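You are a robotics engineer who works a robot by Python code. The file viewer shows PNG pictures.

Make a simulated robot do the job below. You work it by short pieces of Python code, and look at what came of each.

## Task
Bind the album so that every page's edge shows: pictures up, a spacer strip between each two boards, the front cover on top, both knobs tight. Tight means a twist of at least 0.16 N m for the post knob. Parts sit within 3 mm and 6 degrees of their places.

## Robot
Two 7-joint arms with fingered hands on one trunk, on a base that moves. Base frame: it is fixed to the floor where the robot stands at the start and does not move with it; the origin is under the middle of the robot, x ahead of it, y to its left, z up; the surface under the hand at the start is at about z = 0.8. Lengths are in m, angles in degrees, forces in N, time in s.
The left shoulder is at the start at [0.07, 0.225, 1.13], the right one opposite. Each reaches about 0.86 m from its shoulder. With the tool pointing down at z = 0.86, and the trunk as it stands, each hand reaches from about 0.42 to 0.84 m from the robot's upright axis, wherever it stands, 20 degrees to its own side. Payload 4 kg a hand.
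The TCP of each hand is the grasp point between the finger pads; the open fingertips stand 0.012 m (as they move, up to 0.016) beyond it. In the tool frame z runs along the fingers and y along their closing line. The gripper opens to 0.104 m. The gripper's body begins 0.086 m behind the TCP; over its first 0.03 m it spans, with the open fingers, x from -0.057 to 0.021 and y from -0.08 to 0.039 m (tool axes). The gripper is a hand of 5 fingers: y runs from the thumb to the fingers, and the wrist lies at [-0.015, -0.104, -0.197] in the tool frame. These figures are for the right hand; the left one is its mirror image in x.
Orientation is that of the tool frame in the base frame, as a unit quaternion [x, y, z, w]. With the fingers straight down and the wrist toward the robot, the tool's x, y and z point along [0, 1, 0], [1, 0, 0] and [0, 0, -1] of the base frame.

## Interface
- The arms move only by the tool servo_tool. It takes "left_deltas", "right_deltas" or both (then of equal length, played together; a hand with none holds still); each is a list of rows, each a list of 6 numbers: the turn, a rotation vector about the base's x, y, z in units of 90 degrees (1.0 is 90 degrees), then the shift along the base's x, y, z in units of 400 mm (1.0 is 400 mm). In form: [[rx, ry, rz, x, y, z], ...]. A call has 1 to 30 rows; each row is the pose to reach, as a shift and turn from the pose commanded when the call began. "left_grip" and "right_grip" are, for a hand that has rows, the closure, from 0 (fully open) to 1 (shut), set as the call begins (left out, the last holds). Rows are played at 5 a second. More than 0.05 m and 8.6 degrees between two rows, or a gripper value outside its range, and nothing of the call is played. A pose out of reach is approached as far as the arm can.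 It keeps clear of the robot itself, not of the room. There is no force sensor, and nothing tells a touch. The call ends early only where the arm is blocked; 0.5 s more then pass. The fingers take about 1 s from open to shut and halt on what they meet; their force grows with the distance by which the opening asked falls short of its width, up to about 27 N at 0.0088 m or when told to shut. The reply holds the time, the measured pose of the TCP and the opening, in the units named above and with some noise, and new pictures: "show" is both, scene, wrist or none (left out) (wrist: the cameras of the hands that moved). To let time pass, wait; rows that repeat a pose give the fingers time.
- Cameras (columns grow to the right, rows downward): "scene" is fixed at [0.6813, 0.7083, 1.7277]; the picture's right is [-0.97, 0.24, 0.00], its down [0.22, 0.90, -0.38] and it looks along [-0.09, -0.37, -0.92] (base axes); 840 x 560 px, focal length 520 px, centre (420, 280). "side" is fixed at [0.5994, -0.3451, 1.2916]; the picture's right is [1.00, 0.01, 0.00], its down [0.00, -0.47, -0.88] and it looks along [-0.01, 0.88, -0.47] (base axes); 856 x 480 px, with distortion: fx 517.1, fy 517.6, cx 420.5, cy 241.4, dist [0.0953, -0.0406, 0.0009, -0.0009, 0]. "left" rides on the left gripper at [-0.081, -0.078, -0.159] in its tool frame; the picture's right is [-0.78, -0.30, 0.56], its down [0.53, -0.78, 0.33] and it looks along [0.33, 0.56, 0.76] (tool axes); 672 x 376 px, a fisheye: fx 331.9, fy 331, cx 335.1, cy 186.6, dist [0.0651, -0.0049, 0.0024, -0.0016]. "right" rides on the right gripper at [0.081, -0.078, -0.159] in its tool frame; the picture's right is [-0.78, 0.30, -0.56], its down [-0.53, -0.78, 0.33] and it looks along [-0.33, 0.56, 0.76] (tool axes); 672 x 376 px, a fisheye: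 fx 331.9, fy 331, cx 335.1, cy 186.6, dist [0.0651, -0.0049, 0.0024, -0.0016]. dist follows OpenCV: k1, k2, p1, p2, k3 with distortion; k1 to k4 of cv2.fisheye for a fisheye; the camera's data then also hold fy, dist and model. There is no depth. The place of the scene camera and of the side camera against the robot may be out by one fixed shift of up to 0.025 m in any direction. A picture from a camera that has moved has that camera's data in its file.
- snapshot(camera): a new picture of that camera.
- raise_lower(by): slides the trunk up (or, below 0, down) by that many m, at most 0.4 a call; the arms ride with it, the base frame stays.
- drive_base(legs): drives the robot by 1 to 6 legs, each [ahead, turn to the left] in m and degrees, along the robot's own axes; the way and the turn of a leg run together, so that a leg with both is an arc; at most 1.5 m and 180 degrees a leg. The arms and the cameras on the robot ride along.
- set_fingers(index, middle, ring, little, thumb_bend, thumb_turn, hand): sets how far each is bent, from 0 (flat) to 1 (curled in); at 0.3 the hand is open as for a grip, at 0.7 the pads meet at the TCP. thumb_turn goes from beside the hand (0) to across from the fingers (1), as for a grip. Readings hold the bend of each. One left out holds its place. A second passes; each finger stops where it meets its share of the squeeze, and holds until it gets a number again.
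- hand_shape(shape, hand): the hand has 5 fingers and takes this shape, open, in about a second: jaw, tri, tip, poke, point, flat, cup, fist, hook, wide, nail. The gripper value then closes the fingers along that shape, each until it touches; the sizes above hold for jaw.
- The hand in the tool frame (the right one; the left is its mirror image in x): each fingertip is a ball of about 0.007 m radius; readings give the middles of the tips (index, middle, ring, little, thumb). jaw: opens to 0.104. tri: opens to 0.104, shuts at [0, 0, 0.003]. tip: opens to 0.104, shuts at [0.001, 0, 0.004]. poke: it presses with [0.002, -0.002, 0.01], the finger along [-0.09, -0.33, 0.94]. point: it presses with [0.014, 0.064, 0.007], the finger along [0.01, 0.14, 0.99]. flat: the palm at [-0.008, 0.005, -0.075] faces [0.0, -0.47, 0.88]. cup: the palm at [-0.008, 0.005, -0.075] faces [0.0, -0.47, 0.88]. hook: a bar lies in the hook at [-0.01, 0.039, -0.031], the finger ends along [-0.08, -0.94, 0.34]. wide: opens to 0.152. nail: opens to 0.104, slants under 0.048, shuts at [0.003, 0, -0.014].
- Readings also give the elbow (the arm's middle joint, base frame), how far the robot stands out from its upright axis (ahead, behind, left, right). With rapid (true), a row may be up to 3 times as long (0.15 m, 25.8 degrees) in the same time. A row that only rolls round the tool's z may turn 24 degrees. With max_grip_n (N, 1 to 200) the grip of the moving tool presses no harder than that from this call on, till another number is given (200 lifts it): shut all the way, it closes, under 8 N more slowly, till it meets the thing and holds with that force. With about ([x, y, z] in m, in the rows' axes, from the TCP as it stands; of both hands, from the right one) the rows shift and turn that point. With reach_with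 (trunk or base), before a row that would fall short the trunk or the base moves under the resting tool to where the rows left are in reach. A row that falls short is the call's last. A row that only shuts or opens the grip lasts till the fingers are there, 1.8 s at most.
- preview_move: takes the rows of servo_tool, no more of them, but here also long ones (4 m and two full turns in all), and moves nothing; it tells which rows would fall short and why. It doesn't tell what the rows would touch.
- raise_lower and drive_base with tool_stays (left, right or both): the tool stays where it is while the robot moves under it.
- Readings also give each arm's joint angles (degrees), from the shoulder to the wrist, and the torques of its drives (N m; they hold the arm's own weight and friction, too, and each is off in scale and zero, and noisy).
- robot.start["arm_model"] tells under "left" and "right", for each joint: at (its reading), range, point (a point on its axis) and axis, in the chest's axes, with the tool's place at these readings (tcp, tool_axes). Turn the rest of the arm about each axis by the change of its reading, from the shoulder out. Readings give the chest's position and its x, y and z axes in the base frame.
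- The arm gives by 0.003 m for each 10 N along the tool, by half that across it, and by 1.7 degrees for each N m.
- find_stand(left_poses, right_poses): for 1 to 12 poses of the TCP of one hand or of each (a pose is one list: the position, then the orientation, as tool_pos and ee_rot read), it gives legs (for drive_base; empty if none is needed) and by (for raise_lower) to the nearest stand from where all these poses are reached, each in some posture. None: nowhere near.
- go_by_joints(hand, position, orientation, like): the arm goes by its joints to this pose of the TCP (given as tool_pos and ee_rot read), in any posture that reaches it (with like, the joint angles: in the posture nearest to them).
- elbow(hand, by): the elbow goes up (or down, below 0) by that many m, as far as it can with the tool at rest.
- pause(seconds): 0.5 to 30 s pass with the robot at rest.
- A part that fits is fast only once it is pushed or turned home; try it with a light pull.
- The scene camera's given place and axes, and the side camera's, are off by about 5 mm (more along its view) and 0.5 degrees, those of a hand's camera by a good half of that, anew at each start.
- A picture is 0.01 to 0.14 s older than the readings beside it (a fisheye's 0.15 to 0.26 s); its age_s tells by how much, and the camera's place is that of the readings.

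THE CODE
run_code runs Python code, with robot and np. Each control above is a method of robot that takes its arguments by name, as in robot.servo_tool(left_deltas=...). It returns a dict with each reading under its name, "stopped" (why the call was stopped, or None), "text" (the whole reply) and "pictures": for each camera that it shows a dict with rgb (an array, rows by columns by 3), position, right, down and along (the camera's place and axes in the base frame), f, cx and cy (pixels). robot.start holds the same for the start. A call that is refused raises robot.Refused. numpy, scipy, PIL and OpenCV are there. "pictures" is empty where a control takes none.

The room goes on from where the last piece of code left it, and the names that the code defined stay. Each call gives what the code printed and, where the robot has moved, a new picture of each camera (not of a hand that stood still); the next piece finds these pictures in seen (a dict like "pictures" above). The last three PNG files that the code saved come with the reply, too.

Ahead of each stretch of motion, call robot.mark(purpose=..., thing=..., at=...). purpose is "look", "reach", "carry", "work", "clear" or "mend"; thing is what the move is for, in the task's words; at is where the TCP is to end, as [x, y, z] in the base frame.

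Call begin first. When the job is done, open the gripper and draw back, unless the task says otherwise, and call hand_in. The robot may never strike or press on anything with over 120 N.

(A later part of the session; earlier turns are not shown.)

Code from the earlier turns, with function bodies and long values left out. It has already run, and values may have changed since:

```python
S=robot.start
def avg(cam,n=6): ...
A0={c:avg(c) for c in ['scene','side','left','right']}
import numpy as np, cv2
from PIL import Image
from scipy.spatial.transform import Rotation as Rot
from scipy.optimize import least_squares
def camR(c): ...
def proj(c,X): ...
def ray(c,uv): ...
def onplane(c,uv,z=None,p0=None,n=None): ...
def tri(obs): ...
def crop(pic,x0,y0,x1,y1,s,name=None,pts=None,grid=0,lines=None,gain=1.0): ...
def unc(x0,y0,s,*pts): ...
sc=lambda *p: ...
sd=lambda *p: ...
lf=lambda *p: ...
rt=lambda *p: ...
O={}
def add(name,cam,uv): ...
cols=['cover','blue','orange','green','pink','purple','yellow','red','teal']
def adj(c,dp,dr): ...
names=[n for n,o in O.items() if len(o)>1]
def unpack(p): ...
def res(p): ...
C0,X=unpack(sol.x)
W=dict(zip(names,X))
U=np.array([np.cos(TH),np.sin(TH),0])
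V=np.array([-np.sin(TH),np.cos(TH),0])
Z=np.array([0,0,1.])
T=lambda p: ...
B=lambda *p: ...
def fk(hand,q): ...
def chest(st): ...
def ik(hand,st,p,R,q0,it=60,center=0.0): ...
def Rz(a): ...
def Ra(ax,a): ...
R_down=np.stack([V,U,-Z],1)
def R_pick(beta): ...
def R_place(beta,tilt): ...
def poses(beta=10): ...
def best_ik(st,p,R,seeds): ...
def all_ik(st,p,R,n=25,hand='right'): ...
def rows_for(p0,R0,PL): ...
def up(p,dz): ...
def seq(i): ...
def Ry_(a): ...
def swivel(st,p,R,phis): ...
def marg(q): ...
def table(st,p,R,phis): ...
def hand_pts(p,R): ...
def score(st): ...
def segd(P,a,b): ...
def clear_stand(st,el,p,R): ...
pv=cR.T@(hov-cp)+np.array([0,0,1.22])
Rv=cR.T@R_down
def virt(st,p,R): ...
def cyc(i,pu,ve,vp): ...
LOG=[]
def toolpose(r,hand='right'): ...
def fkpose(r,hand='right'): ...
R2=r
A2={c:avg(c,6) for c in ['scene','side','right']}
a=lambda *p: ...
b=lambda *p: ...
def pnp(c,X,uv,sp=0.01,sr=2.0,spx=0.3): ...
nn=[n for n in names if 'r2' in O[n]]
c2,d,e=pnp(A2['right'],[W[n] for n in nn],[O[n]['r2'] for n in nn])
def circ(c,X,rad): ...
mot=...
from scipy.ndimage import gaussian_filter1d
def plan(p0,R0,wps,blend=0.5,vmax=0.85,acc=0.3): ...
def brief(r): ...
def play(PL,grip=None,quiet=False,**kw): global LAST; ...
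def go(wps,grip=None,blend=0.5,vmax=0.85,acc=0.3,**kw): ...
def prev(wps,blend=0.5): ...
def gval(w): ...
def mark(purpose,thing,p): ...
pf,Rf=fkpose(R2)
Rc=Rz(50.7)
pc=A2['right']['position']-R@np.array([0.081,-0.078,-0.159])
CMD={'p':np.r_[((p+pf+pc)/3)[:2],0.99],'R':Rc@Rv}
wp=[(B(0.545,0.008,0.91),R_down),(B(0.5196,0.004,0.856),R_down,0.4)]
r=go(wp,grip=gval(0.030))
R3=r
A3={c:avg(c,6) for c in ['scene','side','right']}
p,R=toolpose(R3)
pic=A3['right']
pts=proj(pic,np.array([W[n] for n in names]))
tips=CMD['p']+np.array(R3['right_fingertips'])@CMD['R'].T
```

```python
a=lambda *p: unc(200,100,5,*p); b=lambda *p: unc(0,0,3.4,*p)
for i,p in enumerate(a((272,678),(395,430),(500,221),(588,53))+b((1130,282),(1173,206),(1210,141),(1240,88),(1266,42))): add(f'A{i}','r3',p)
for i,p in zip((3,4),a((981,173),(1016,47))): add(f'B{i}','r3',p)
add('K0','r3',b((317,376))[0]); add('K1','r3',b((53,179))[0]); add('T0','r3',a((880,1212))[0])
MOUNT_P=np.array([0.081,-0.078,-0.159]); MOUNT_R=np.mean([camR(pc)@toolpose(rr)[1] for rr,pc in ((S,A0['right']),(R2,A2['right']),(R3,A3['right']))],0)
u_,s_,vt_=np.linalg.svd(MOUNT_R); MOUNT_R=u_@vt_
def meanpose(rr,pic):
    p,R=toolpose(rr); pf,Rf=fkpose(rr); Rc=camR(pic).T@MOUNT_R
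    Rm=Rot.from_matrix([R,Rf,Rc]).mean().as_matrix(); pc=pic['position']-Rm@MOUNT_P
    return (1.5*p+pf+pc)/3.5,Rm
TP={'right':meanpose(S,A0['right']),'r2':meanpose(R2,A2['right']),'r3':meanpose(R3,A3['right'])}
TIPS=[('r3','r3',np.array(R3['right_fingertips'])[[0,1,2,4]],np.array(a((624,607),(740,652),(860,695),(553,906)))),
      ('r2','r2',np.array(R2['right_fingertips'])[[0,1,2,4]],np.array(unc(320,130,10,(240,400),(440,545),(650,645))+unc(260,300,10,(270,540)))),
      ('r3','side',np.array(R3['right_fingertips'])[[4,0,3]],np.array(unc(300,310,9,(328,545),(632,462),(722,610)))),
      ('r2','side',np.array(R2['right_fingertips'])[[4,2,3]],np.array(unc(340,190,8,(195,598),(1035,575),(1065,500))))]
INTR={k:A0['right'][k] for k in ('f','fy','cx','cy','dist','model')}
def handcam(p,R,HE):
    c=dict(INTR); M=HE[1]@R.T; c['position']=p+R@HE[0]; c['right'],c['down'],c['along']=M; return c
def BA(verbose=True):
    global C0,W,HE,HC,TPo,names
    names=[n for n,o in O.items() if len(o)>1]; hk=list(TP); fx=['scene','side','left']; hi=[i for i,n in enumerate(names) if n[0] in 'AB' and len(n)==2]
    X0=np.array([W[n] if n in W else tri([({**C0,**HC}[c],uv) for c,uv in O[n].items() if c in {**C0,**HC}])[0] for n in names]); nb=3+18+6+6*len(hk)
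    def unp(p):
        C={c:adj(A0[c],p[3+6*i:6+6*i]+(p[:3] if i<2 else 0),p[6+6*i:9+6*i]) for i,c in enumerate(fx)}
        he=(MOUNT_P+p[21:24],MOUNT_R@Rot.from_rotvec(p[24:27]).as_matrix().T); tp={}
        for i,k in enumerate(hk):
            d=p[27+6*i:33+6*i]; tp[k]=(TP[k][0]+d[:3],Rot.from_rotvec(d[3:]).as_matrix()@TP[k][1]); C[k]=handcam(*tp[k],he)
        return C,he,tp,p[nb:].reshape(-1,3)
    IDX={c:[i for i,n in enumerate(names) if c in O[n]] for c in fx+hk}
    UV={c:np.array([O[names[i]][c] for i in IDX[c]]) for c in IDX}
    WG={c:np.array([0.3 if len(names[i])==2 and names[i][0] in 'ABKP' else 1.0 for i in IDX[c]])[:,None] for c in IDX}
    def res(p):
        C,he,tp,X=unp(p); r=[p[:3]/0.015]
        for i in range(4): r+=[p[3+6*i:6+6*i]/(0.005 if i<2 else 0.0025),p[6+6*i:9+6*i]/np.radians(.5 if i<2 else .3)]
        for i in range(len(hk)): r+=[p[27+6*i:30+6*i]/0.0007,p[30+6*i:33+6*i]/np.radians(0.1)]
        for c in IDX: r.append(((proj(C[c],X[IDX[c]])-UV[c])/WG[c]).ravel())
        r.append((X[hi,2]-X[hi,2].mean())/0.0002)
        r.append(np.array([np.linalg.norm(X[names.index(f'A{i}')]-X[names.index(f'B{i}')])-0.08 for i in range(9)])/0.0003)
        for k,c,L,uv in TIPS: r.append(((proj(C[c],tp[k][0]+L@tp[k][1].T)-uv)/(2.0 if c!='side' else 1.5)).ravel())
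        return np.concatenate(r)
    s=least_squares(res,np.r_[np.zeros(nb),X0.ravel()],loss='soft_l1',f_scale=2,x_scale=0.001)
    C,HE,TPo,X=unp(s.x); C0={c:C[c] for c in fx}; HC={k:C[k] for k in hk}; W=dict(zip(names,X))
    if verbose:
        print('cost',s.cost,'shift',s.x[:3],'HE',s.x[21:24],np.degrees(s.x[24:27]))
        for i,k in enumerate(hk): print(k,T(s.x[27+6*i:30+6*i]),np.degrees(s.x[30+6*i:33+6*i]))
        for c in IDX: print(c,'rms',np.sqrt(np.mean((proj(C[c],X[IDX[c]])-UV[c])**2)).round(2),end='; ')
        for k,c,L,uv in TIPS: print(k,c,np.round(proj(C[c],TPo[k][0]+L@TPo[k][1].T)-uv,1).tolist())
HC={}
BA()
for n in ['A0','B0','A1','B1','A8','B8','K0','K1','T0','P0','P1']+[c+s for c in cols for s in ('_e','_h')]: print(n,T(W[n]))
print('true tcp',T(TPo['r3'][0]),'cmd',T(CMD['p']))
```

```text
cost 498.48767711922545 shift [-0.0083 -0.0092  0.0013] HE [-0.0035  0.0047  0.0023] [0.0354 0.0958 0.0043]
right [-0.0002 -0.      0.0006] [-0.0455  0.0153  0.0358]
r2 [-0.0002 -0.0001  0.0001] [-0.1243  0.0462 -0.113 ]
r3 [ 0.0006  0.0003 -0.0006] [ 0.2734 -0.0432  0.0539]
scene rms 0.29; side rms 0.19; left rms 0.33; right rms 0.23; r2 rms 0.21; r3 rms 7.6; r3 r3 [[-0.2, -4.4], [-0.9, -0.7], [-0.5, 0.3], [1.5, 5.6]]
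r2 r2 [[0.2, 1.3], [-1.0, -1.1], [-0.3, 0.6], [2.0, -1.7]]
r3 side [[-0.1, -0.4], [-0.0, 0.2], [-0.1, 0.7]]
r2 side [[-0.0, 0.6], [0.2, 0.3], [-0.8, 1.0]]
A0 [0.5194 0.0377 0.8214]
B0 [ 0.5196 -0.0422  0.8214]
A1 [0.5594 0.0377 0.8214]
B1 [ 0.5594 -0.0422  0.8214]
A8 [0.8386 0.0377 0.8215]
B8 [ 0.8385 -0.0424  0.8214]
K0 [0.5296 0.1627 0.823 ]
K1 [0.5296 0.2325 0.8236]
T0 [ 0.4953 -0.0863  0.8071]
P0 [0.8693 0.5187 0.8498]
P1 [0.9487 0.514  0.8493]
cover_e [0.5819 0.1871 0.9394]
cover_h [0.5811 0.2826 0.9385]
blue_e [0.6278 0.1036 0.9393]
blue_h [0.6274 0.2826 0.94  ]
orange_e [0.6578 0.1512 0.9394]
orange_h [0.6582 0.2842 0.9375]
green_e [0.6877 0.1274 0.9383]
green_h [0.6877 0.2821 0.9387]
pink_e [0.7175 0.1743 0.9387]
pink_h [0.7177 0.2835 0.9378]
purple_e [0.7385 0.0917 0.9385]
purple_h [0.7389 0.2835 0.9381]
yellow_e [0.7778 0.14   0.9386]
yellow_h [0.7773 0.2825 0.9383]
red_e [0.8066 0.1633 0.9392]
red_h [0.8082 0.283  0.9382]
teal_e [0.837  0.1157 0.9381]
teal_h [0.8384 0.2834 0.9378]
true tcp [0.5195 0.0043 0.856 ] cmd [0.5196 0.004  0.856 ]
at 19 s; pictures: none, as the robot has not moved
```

```python
O['B5']['r3']=O['B4']['r3']; O['B4']['r3']=O['B3'].pop('r3')
BA()
for n in ['A0','B0','A1','B1','A8','B8','K0','K1','T0','P0','P1']: print(n,T(W[n]))
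print('true tcp',T(TPo['r3'][0]),'cmd',T(CMD['p']))
c3=HC['r3']
print('corners',T(onplane(c3,a((147,491),(49,664),(285,258),(197,404),(400,70),(323,190)),z=W['A0'][2])))
print('edge0 far',T(onplane(c3,a((400,632),(600,757)),z=W['A0'][2])),'edge1 near',T(onplane(c3,a((400,540),(700,728)),z=W['A0'][2])))
print('hole dia',T(onplane(c3,a((247,678),(297,678),(272,654),(272,702)),z=W['A0'][2])))
print('knob',T(onplane(c3,b((248,378),(389,378),(317,315),(317,440)),z=W['K0'][2])))
for (uv,L) in zip(TIPS[0][3],TIPS[0][2]):
    X=onplane(c3,[uv],z=TPo['r3'][0][2]-L[2])[0]; print(T(X),TPo['r3'][1].T@(X-TPo['r3'][0]),L)
```

```text
cost 50.99071808953704 shift [-0.0086 -0.0086  0.0015] HE [-0.0025  0.0046  0.002 ] [ 0.0728 -0.147   0.0141]
right [-0.0001  0.0001  0.0006] [ 0.0048 -0.0138  0.0439]
r2 [-0.0001 -0.0001 -0.0003] [-0.0582  0.0593 -0.1059]
r3 [ 0.0005  0.0001 -0.0001] [ 0.0281 -0.0455  0.0391]
scene rms 0.29; side rms 0.19; left rms 0.35; right rms 0.2; r2 rms 0.18; r3 rms 0.21; r3 r3 [[-0.1, -4.2], [-1.0, -0.5], [-0.7, 0.4], [1.6, 5.5]]
r2 r2 [[0.2, 1.5], [-1.1, -0.8], [-0.5, 0.9], [2.1, -2.0]]
r3 side [[-0.1, -0.9], [-0.1, -0.2], [-0.1, 0.1]]
r2 side [[0.3, 0.7], [0.3, 0.5], [-0.6, 1.2]]
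A0 [0.5193 0.0374 0.8211]
B0 [ 0.5195 -0.0425  0.8212]
A1 [0.5593 0.0374 0.8212]
B1 [ 0.5593 -0.0426  0.8211]
A8 [0.8387 0.0374 0.8212]
B8 [ 0.8386 -0.0427  0.8212]
K0 [0.5293 0.1626 0.8225]
K1 [0.5294 0.2324 0.8227]
T0 [ 0.4951 -0.0871  0.8076]
P0 [0.8694 0.5189 0.8489]
P1 [0.9489 0.5141 0.8484]
true tcp [0.5193 0.0041 0.8564] cmd [0.5196 0.004  0.856 ]
corners [[0.532  0.0624 0.8211]
 [0.5061 0.0624 0.8211]
 [0.5724 0.0623 0.8211]
 [0.5461 0.0624 0.8211]
 [0.6123 0.0624 0.8211]
 [0.5856 0.0627 0.8211]]
edge0 far [[ 0.5339  0.0246  0.8211]
 [ 0.5333 -0.0089  0.8211]] edge1 near [[ 0.5454  0.0299  0.8211]
 [ 0.5452 -0.0222  0.8211]]
hole dia [[0.5175 0.0402 0.8211]
 [0.521  0.0344 0.8211]
 [0.522  0.0387 0.8211]
 [0.5165 0.036  0.8211]]
knob [[0.5214 0.1721 0.8225]
 [0.5371 0.1522 0.8225]
 [0.539  0.1711 0.8225]
 [0.5195 0.1544 0.8225]]
[0.5379 0.0097 0.8519] [0.0055 0.0186 0.0045] [0.0066 0.021  0.0045]
[ 0.5411 -0.0071  0.8523] [-0.0113  0.0218  0.0041] [-0.0105  0.0217  0.0041]
[ 0.5428 -0.0233  0.8565] [-0.0275  0.0234 -0.0001] [-0.0271  0.0229 -0.0001]
[0.4999 0.0057 0.8539] [ 0.0017 -0.0194  0.0025] [-0.0004 -0.0218  0.0025]
at 19 s; pictures: none, as the robot has not moved
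```

```python
R_sk=Ra(V,-2)@R_down
ZS=0.8212
r=go([(B(0.5186,-0.0026,0.842),R_sk,0.4),(B(0.5186,-0.0026,0.8275),R_sk,0.15)],blend=0.1)
print(r['right_bend'],r['right_fingertips'])
A4={c:avg(c,4) for c in ['side','right']}
tips=CMD['p']+np.array(r['right_fingertips'])@CMD['R'].T
hc=handcam(CMD['p'],CMD['R'],HE)
crop(A4['right'],180,120,420,340,5,'a.png',pts=proj(hc,np.array([W[n] for n in names])),grid=20,gain=1.3)
crop(A4['side'],310,330,430,440,9,'c.png',lines=[circ(C0['side'],t,0.007) for t in tips],grid=20,gain=1.6)
```

```text
t 20.6 stop None tcp [ 0.5199 -0.0038  0.8277] err mm [ 1.3 -1.2  0.2] deg [-0.3  0.3  0.3] w 0.0287 q [-58.  -4.  70. 121.  68. -54. -27.] elbow [0.127 0.113 1.036] chest z 1.2202
[0.59, 0.59, 0.58, 0.58, 0.59, 1.0] [[0.0056, 0.0216, 0.0045], [-0.0105, 0.0217, 0.0041], [-0.0271, 0.0229, -0.0001], [-0.0435, 0.0247, -0.012], [-0.0003, -0.0221, 0.002]]
at 21 s; pictures: scene, right, side, a.png, c.png
```

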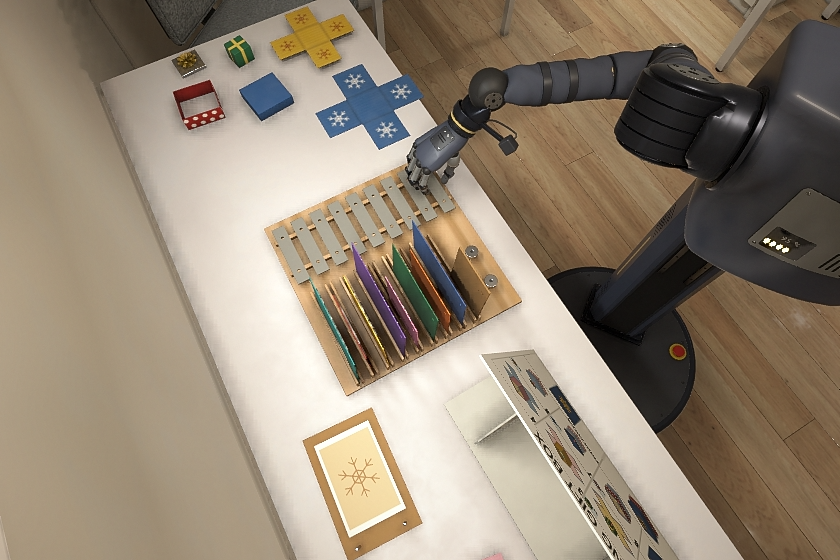

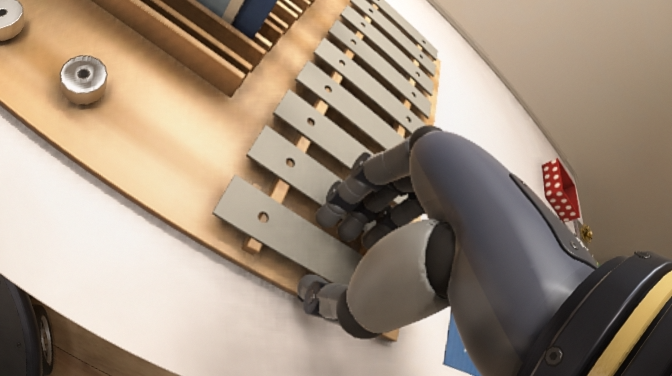

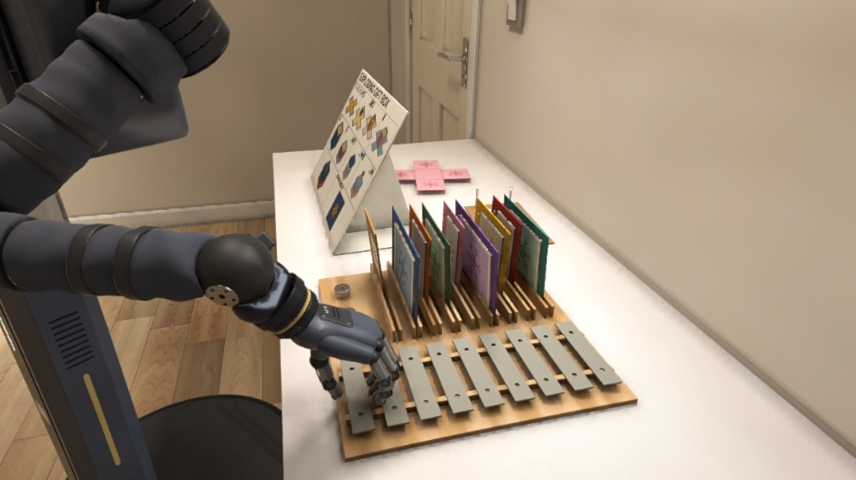

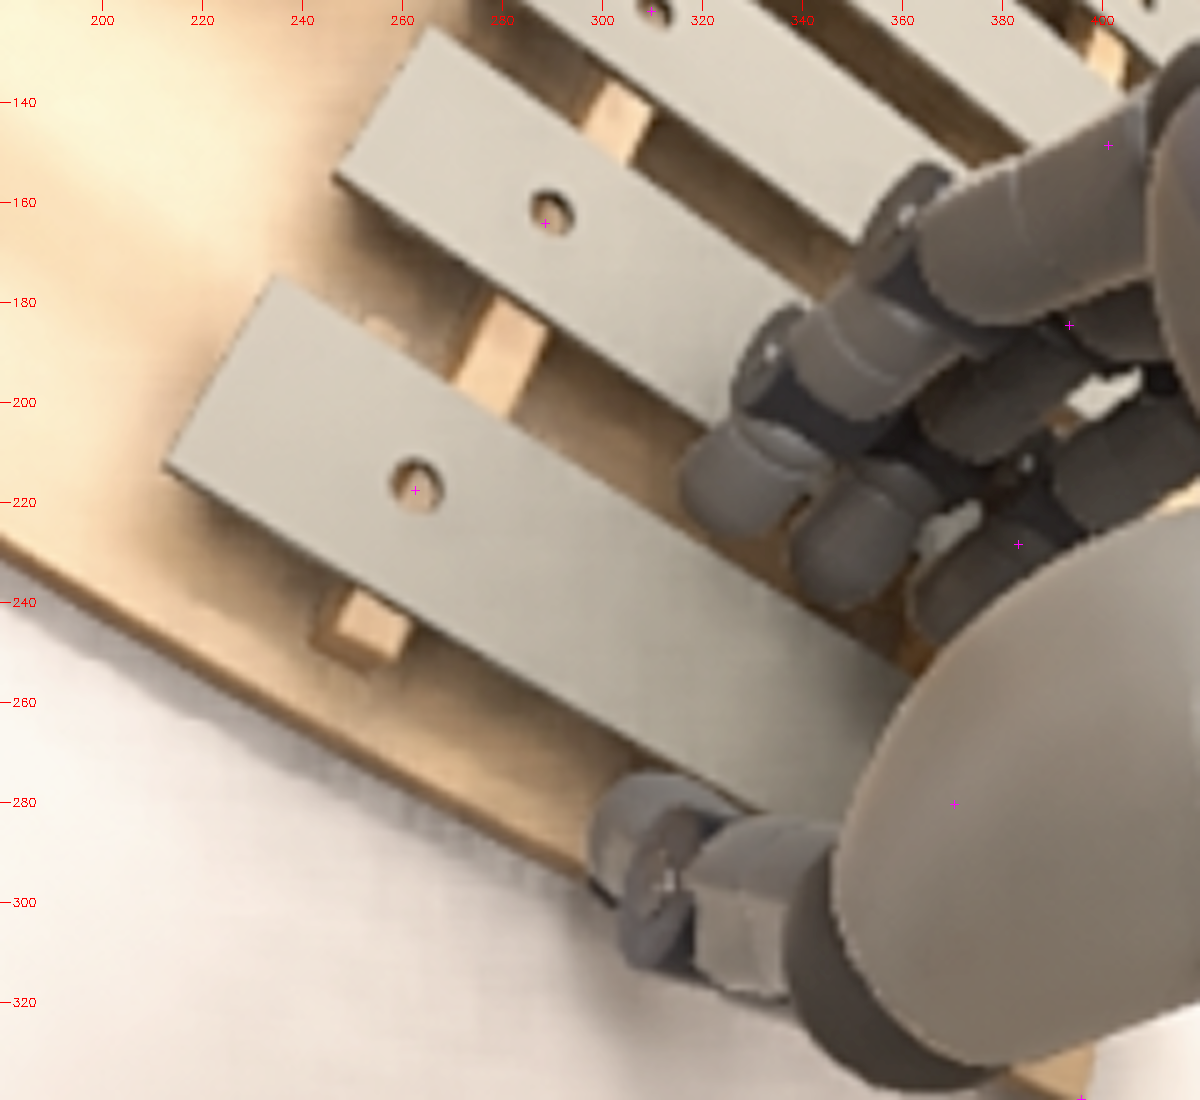

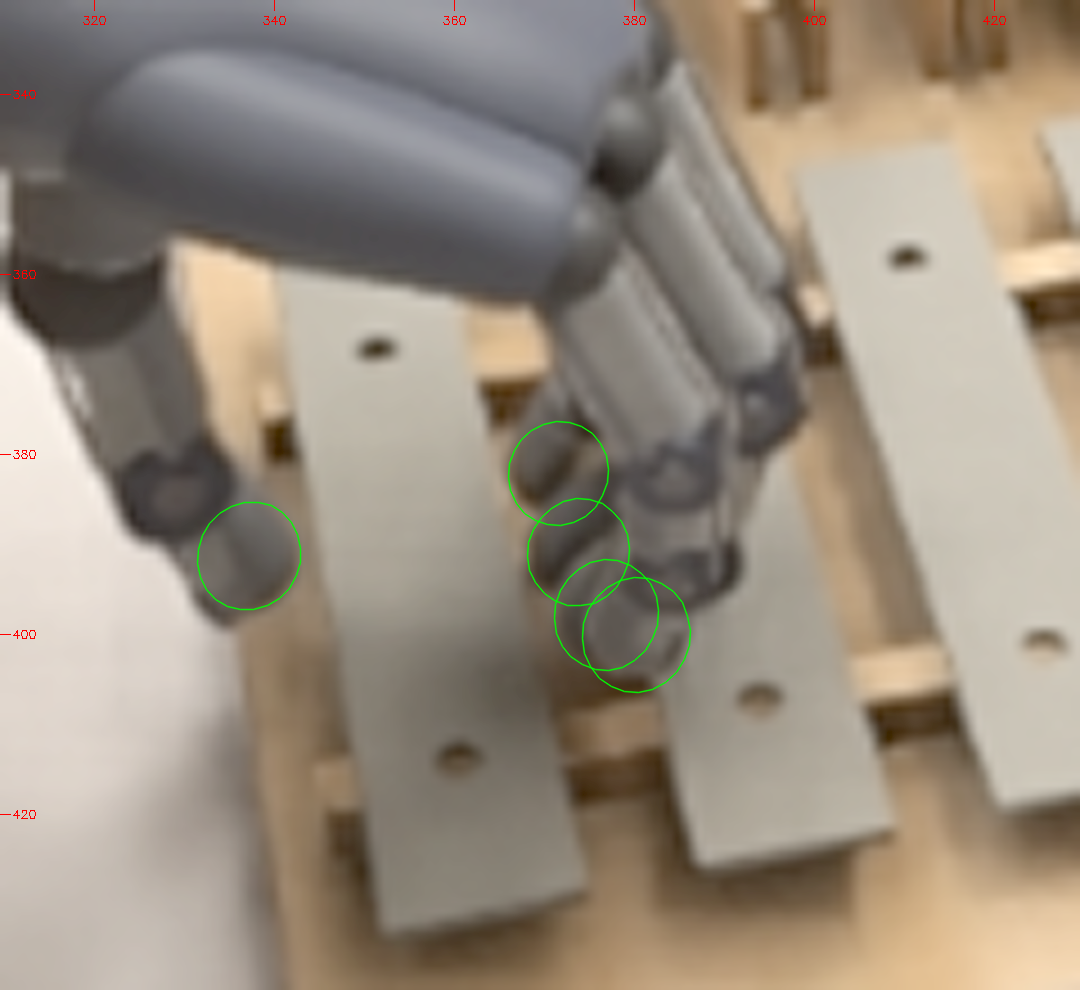

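```python
r=go([(B(0.5165,-0.0026,0.8268),R_sk,0.1),(B(0.5152,-0.0026,0.8248),R_sk,0.1)],blend=0.02)
r=play([(CMD['p'],CMD['R'])]*2,grip=gval(0.020))
print(r['right_bend'],r['right_fingertips'])
A4={c:avg(c,4) for c in ['side','right']}
tips=CMD['p']+np.array(r['right_fingertips'])@CMD['R'].T
hc=handcam(CMD['p'],CMD['R'],HE)
crop(A4['right'],180,120,420,340,5,'a.png',pts=proj(hc,np.array([W[n] for n in names])),grid=20,gain=1.3)
crop(A4['side'],310,330,430,440,9,'c.png',lines=[circ(C0['side'],t,0.007) for t in tips],grid=20,gain=1.6)
```

```text
t 21.8 stop None tcp [ 0.5165 -0.0028  0.8245] err mm [ 1.3 -0.2 -0.3] deg [-0.2  0.2  0.2] w 0.0287 q [-61.  -3.  67. 121.  69. -50. -26.] elbow [0.12  0.101 1.053] chest z 1.2203
t 23.1 stop None tcp [ 0.5166 -0.0023  0.8293] err mm [1.4 0.3 4.5] deg [-0.4 -0.1  0.1] w 0.0212 q [-61.  -3.  67. 121.  69. -50. -26.] elbow [0.12  0.104 1.053] chest z 1.2197
[0.67, 0.63, 0.67, 0.65, 0.63, 1.0] [[0.0062, 0.0146, 0.0028], [-0.0105, 0.0171, 0.0034], [-0.0275, 0.0118, -0.0001], [-0.0434, 0.0154, -0.0112], [0.0001, -0.0111, 0.0001]]
at 23 s; pictures: scene, right, side, a.png, c.png
```

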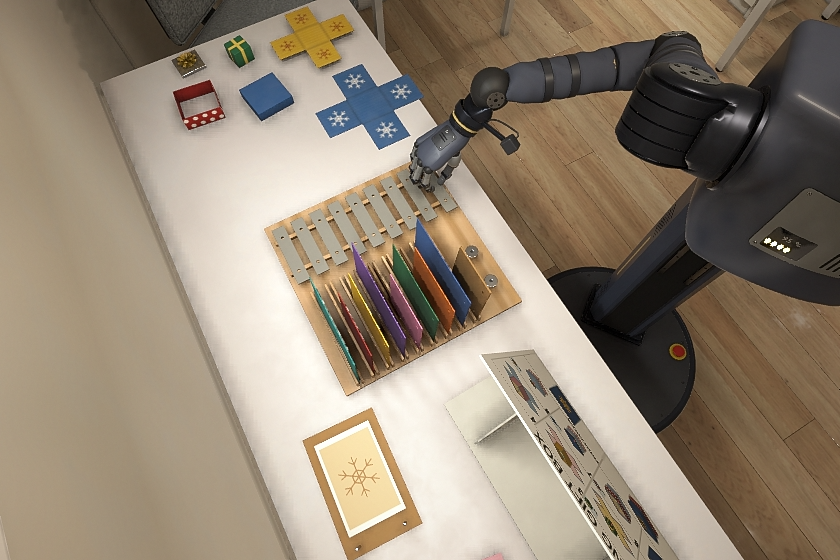

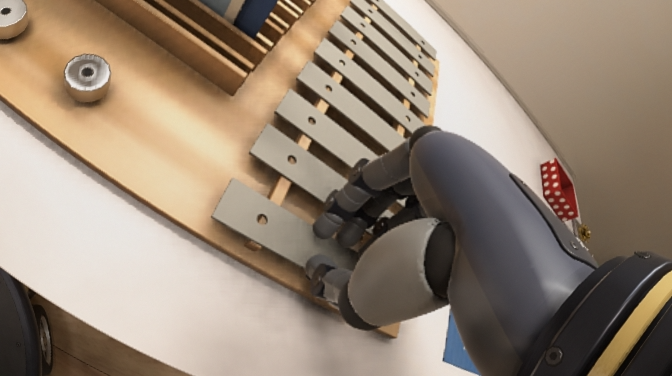

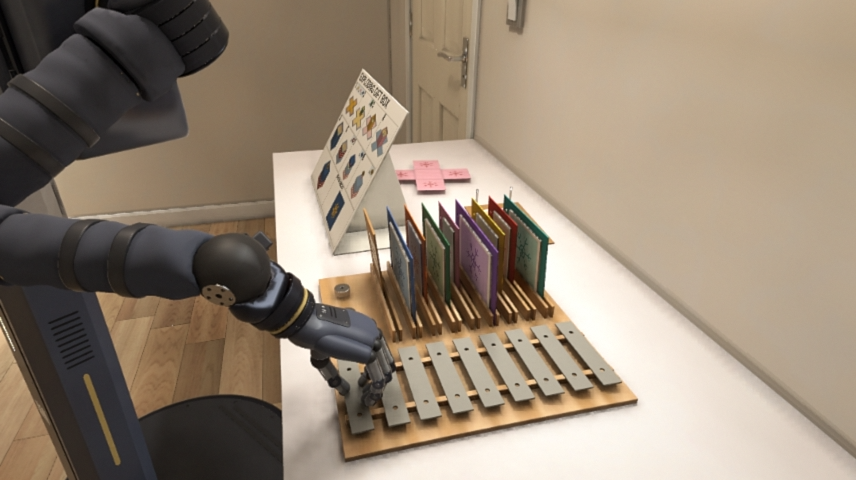

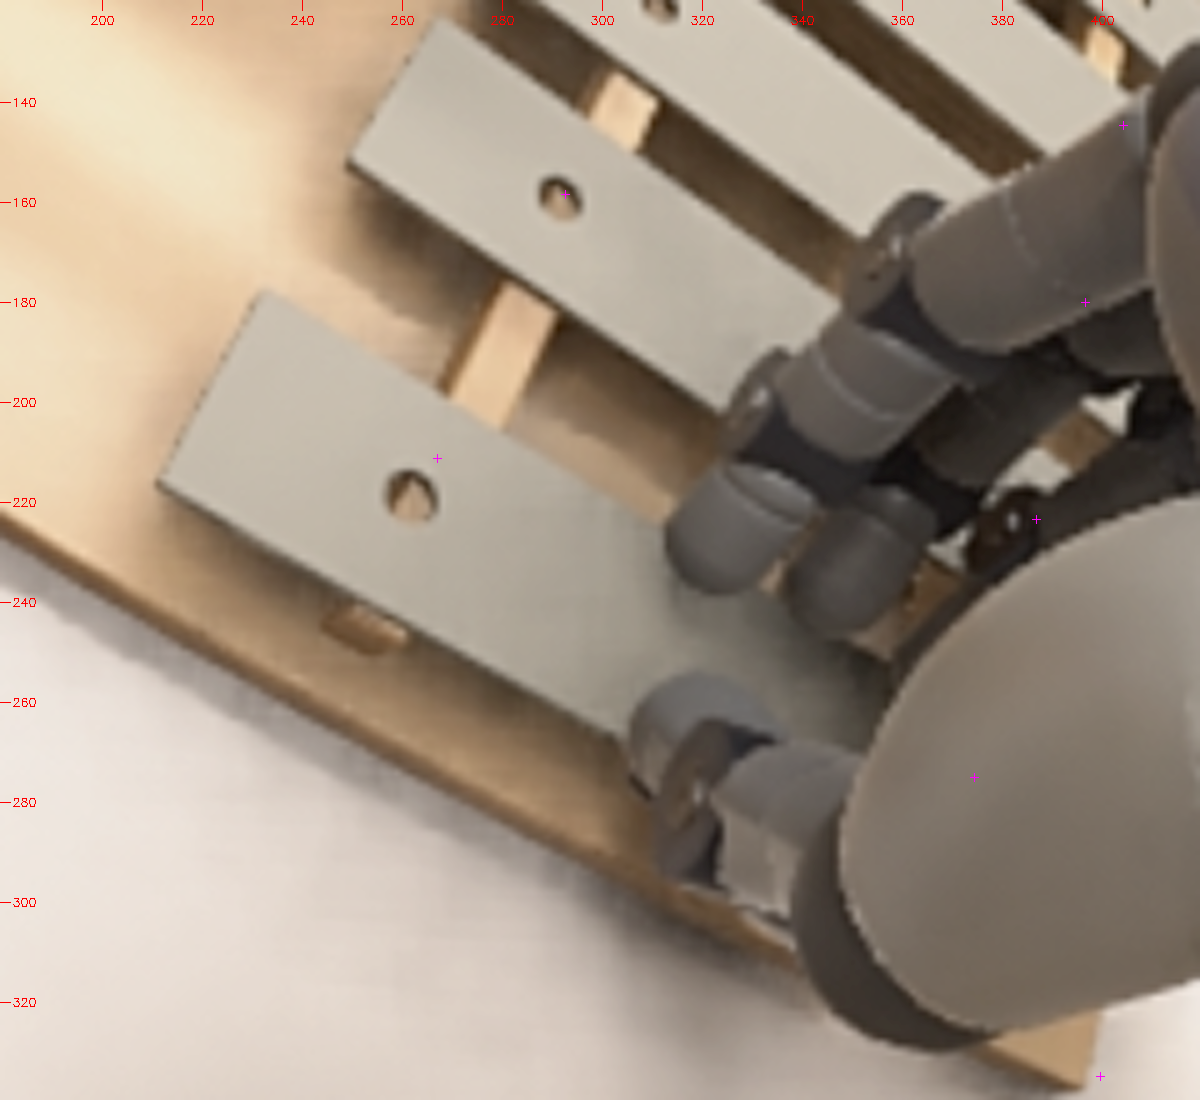

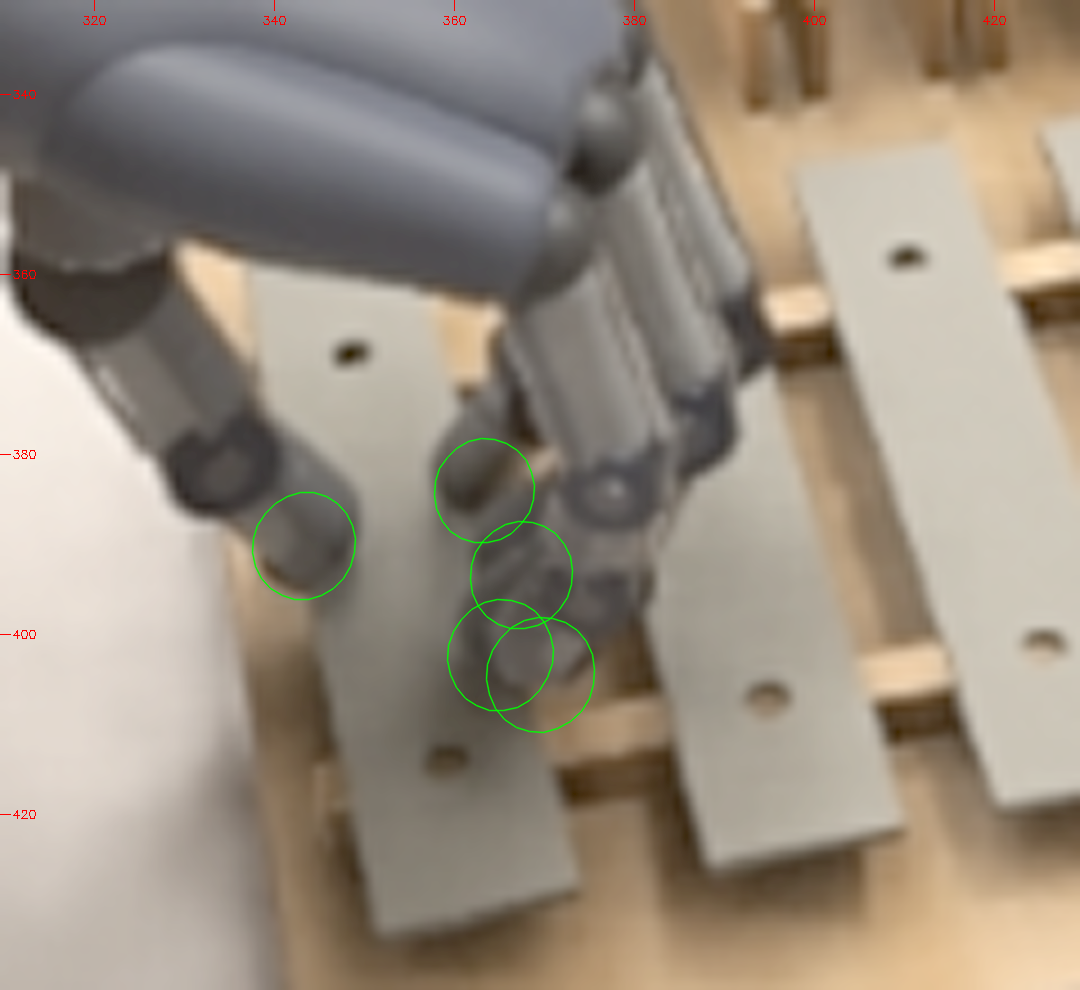

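```python
mark('mend','first spacer strip',B(0.517,-0.0026,0.842))
r=go([(B(0.517,-0.0026,0.842),R_sk,0.25)],grip=gval(0.029))
r=robot.hand_shape(shape='tri',hand='right'); LAST=r
print(r['right_bend'],r['right_fingertips'],r['right_grip_width'])
A5={c:avg(c,4) for c in ['side','right']}
hc=handcam(CMD['p'],CMD['R'],HE)
crop(A5['right'],180,100,440,376,4.5,'a.png',pts=proj(hc,np.array([W[n] for n in names])),grid=20,gain=1.3)
tips=CMD['p']+np.array(r['right_fingertips'])@CMD['R'].T
crop(A5['side'],290,310,440,440,8,'c.png',lines=[circ(C0['side'],t,0.007) for t in tips],grid=20,gain=1.6)
```

```text
t 24.1 stop None tcp [ 0.5187 -0.0027  0.8413] err mm [ 1.7 -0.1 -0.7] deg [-0.4  0.1  0.1] w 0.029 q [-65.  -2.  66. 123.  70. -48. -23.] elbow [0.12  0.087 1.076] chest z 1.2199
[0.32, 0.31, 0.93, 0.93, 0.33, 0.98] [[0.0074, 0.0545, 0.0036], [-0.0093, 0.0572, 0.0045], [-0.0243, -0.0078, -0.051], [-0.0367, -0.0083, -0.0573], [0.0003, -0.0586, 0.0012]] 0.0978
at 30 s; pictures: scene, right, side, a.png, c.png
```

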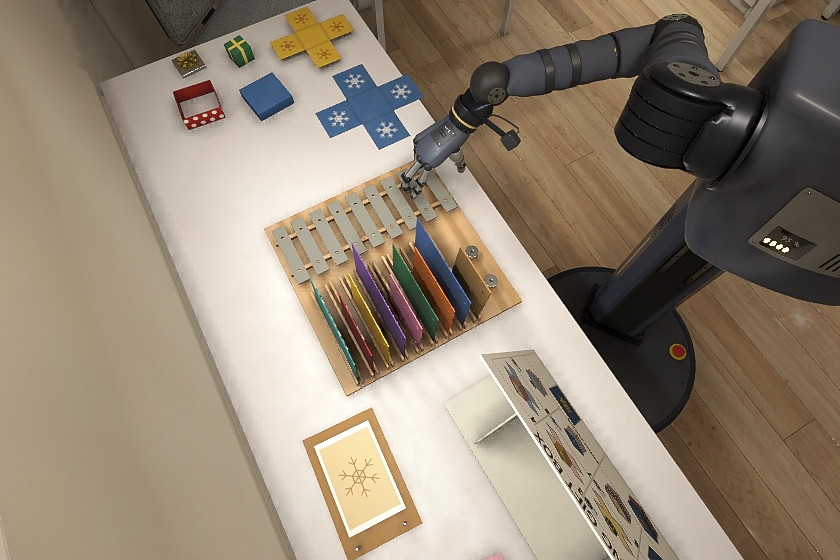

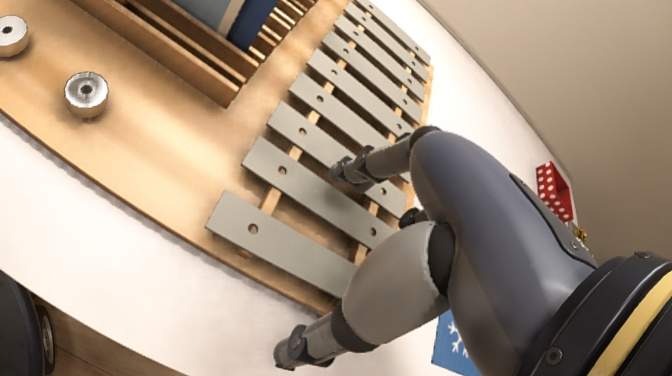

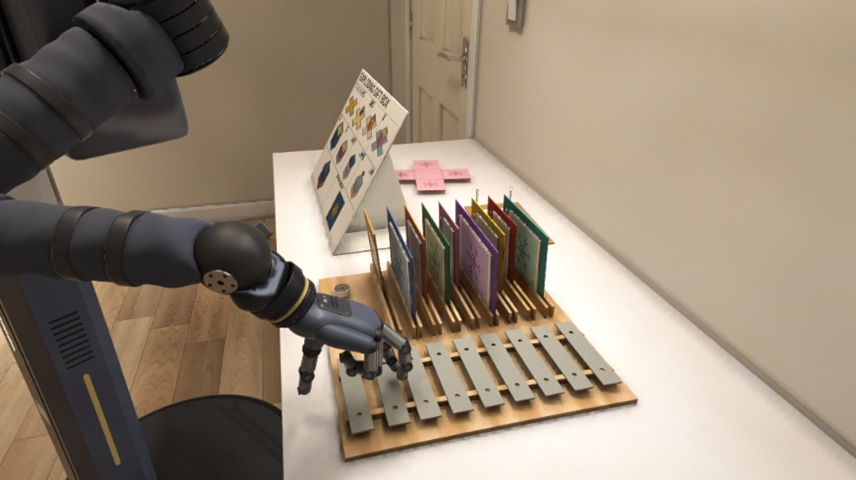

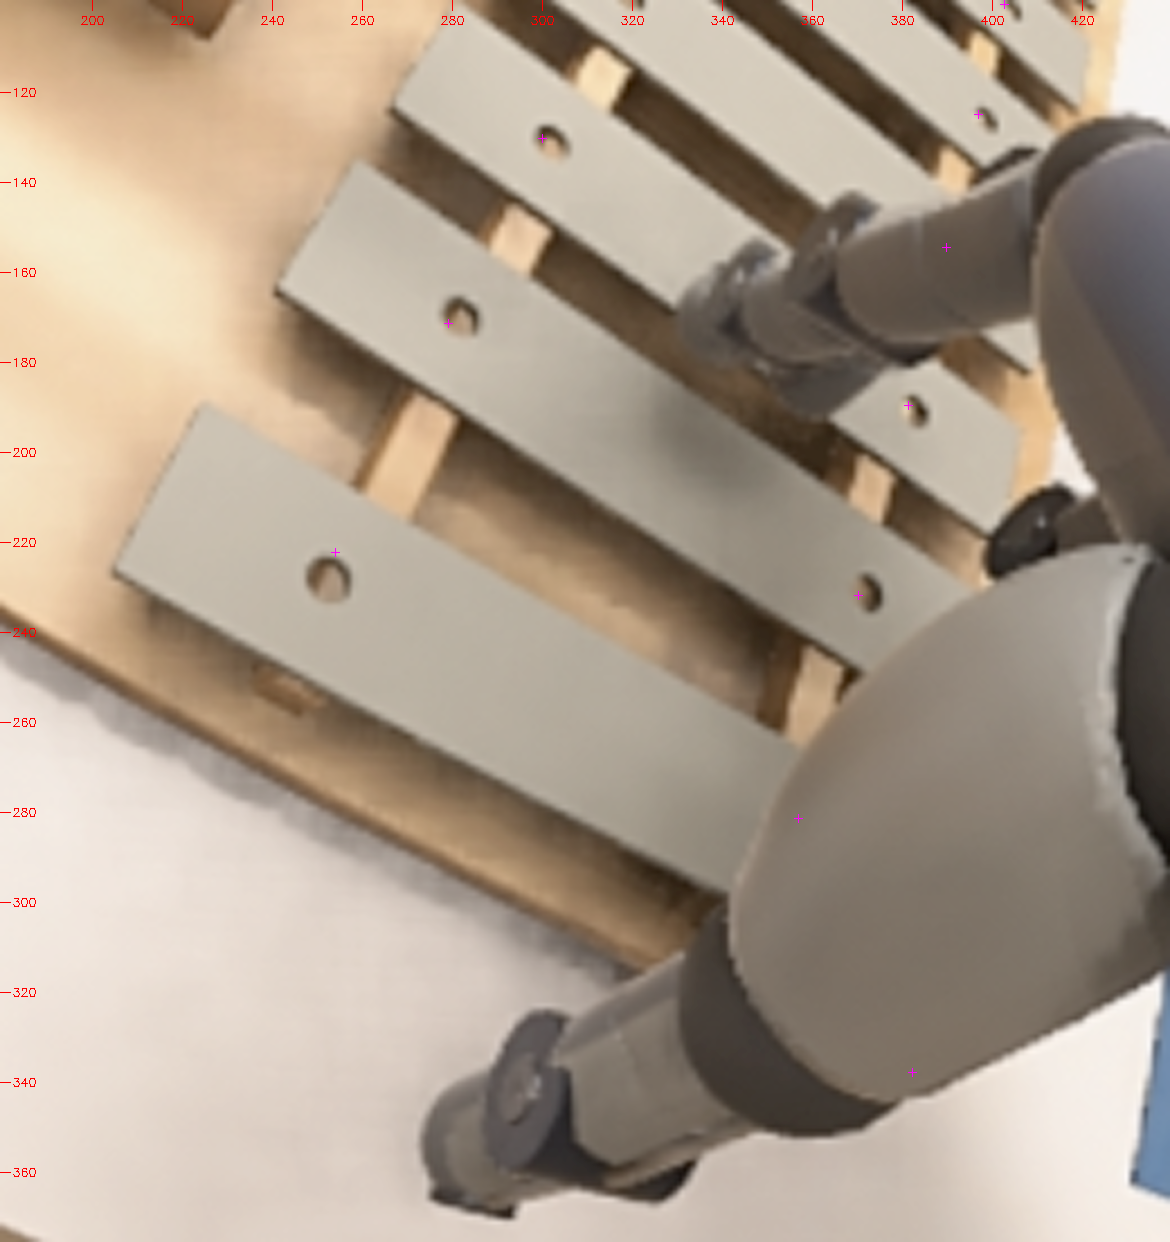

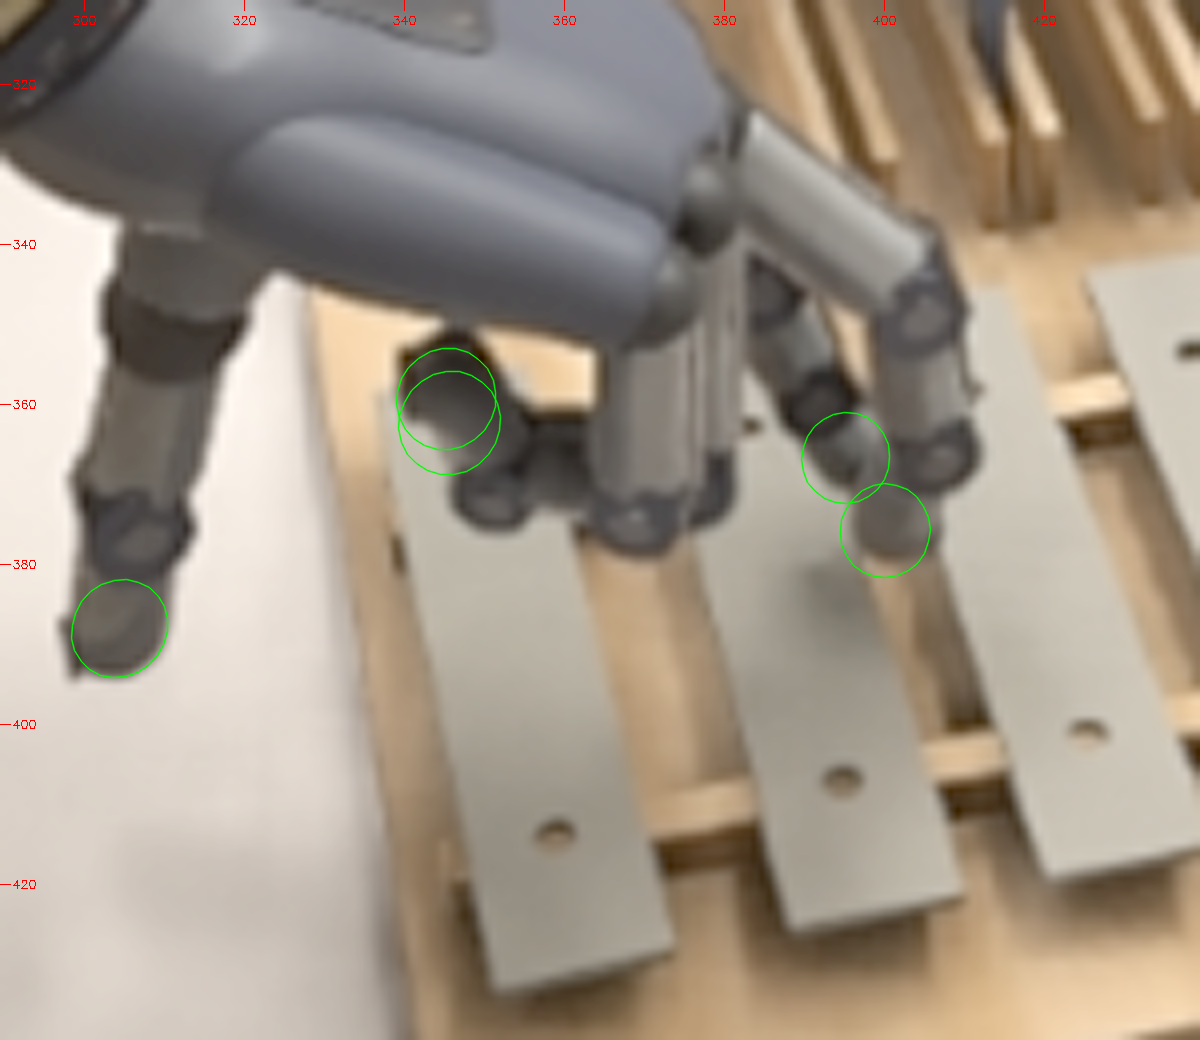

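```python
edg=r'''
from scipy.ndimage import map_coordinates
def seg(a,b,n,inn,tag=0):
    a=np.array(a,float); b=np.array(b,float); t=np.linspace(0,1,n)[:,None]; d=(b-a)/np.linalg.norm(b-a)
    return np.c_[a+t*(b-a),np.tile(d,(n,1)),np.tile(np.array(inn,float),(n,1))]
def ring(c,rad,n,sign=1):
    t=np.linspace(0,2*np.pi,n,endpoint=False); e=np.c_[np.cos(t),np.sin(t),0*t]
    return np.c_[np.array(c,float)+rad*e,np.c_[-np.sin(t),np.cos(t),0*t],sign*e]
def strip_model(z=0.0):
    return np.r_[seg((-.062,.013,z),(.062,.013,z),42,(0,-1,0)),seg((-.062,-.013,z),(.062,-.013,z),42,(0,1,0)),seg((.065,-.011,z),(.065,.011,z),10,(-1,0,0)),seg((-.065,-.011,z),(-.065,.011,z),10,(1,0,0)),ring((.04,0,z),.00325,12),ring((-.04,0,z),.00325,12)]
def inpoly(uv,polys):
    m=np.zeros(len(uv),bool)
    for P in polys:
        P=np.array(P,np.float32); m|=np.array([cv2.pointPolygonTest(P,(float(u),float(v)),False)>=0 for u,v in uv])
    return m
def find_edges(img,c,M,p,R,rng_,mask,thr=6,first=0.45):
    X=p+M[:,:3]@R.T; uv=proj(c,X); t=proj(c,X+1e-4*M[:,3:6]@R.T)-uv; t/=np.linalg.norm(t,axis=1)[:,None]
    n=np.c_[-t[:,1],t[:,0]]; ins=proj(c,X+1e-4*M[:,6:9]@R.T)-uv; n*=-np.sign((n*ins).sum(1))[:,None]   # n points outward
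    s=np.arange(-rng_-1,rng_+1.01,0.25); pr=0
    for o in (-0.6,0,0.6):
        q=uv[:,None,:]+s[None,:,None]*n[:,None,:]+o*t[:,None,:]
        pr=pr+np.stack([map_coordinates(img[...,k],[q[...,1],q[...,0]],order=1,mode='nearest') for k in range(3)],-1)/3
    g=np.linalg.norm(gaussian_filter1d(pr,2.0,axis=1,order=1,mode='nearest'),axis=-1)*4
    H,W_=img.shape[:2]; ok=(uv[:,0]>2)&(uv[:,0]<W_-3)&(uv[:,1]>2)&(uv[:,1]<H-3)&~inpoly(uv,mask); out=uv.copy(); wt=np.zeros(len(uv))
    for i in np.where(ok)[0]:
        gi=g[i]; pk=[j for j in range(4,len(s)-4) if gi[j]>=gi[j-1] and gi[j]>gi[j+1] and gi[j]>thr]
        if not pk: continue
        m=max(gi[j] for j in pk); j=[j for j in pk if gi[j]>=first*m][0]
        d=0.5*(gi[j-1]-gi[j+1])/(gi[j-1]-2*gi[j]+gi[j+1]-1e-9); out[i]=uv[i]+(s[j]+0.25*d)*n[i]; wt[i]=1
    return out,n,wt
def fit_model(views,p0,R0,sig,ranges=(5,3,2,1.5),show=None):
    """views: list of (img,cam,model,mask,sigma_px). sig: 6 prior sigmas (m x3, deg x3) in the model's own axes."""
    sig=np.array(sig,float); sig[3:]=np.radians(sig[3:]); x=np.zeros(6)
    pose=lambda x:(p0+R0@x[:3],R0@Rot.from_rotvec(x[3:]).as_matrix())
    for rg_ in ranges:
        p,R=pose(x); E=[find_edges(v[0],v[1],v[2],p,R,rg_,v[3]) for v in views]
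        def f(x):
            p,R=pose(x); return np.concatenate([((proj(v[1],p+v[2][:,:3]@R.T)-e[0])*e[1]).sum(1)[e[2]>0]/v[4] for v,e in zip(views,E)]+[x/sig])
        def loss(z):
            rho=np.stack([np.log1p(z),1/(1+z),-1/(1+z)**2]); rho[0,-6:]=z[-6:]; rho[1,-6:]=1; rho[2,-6:]=0; return rho
        s=least_squares(f,x,loss=loss,f_scale=max(1.0,rg_/1.5),x_scale=np.r_[[1e-3]*3,[1e-2]*3]); x=s.x
    p,R=pose(x); info=[]
    for v,e in zip(views,E):
        d=((proj(v[1],p+v[2][:,:3]@R.T)-e[0])*e[1]).sum(1)[e[2]>0]; info.append((int((np.abs(d)<0.7).sum()),len(d),round(float(np.median(np.abs(d))),2) if len(d) else None))
    return p,R,info,E
def overlay(pic,c,M,p,R,name=None,s=5,pad=12,extra=None,gain=1.0,box=None):
    uv=proj(c,p+M[:,:3]@R.T); H,W_=pic['rgb'].shape[:2]
    x0,y0=np.maximum(uv.min(0)-pad,0).astype(int); x1,y1=np.minimum(uv.max(0)+pad,[W_,H]).astype(int)
    if box: x0,y0,x1,y1=box
    im=crop(pic,x0,y0,x1,y1,s,grid=20,gain=gain,pts=extra)
    for u,v in uv: cv2.circle(im,(int(round((u-x0+.5)*s-.5)),int(round((v-y0+.5)*s-.5))),1,(0,200,0),-1)
    if name: Image.fromarray(im).save(name)
    return im
def hcat(ims,name):
    H=max(i.shape[0] for i in ims); Image.fromarray(np.concatenate([np.pad(i,((0,H-i.shape[0]),(0,6),(0,0))) for i in ims],1)).save(name)
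def ypr(R):  # angles about table axes
    return np.round(np.degrees(T(Rot.from_matrix(R).as_rotvec())),2)
'''
open('edg.py','w').write(edg); exec(edg)
SM=strip_model()
R_str=np.stack([V,-U,Z],1)   # strip axes on the tray: x along V, z up
hand_open=[[(325,150),(410,120),(672,120),(672,376),(265,376),(280,320),(335,300),(350,262),(395,215),(365,195),(325,185)]]
tp=meanpose(LAST,A5['right']); hc=handcam(*tp,HE); print(T(tp[0]),T(CMD['p']))
for i,u0 in ((0,0.5158),(1,0.5603),(2,0.5992)):
    p,R,info,E=fit_model([(A5['right']['rgbf'],hc,SM,hand_open,0.3)],B(u0,-0.0026,ZS),R_str,[.004,.004,.003,.3,.3,3]); print(i,'hand',T(p),ypr(R@R_str.T),info)
    if i==0: im1=overlay(A5['right'],hc,SM,p,R,s=4)
    p,R,info,E=fit_model([(A5['side']['rgbf'],C0['side'],SM,[[(290,300),(420,300),(415,385),(290,385)]],0.3)],B(u0,-0.0026,ZS),R_str,[.004,.004,.0001,.1,.1,3],ranges=(3,2,1.5)); print(i,'side',T(p),ypr(R@R_str.T),info)
    if i==0: im2=overlay(A5['side'],C0['side'],SM,p,R,s=6)
hcat([im1,im2],'a.png')
```

```text
[ 0.518  -0.0026  0.8414] [ 0.517  -0.0026  0.842 ]
0 hand [ 0.5168 -0.0037  0.8213] [-0.08 -0.25  1.34] [(81, 83, 0.1)]
0 side [ 0.5168 -0.0026  0.8212] [0.02 0.   1.26] [(69, 70, 0.14)]
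1 hand [ 0.5615 -0.0039  0.8212] [ 0.1  -0.44 -0.09] [(97, 101, 0.11)]
1 side [ 0.5614 -0.003   0.8212] [ 0.02 -0.   -0.66] [(61, 62, 0.19)]
2 hand [ 0.5996 -0.0041  0.8213] [ 0.02 -0.3  -0.04] [(53, 57, 0.11)]
2 side [ 0.5991 -0.003   0.8212] [ 0.01 -0.02 -0.2 ] [(73, 77, 0.13)]
at 30 s; pictures: a.png
```

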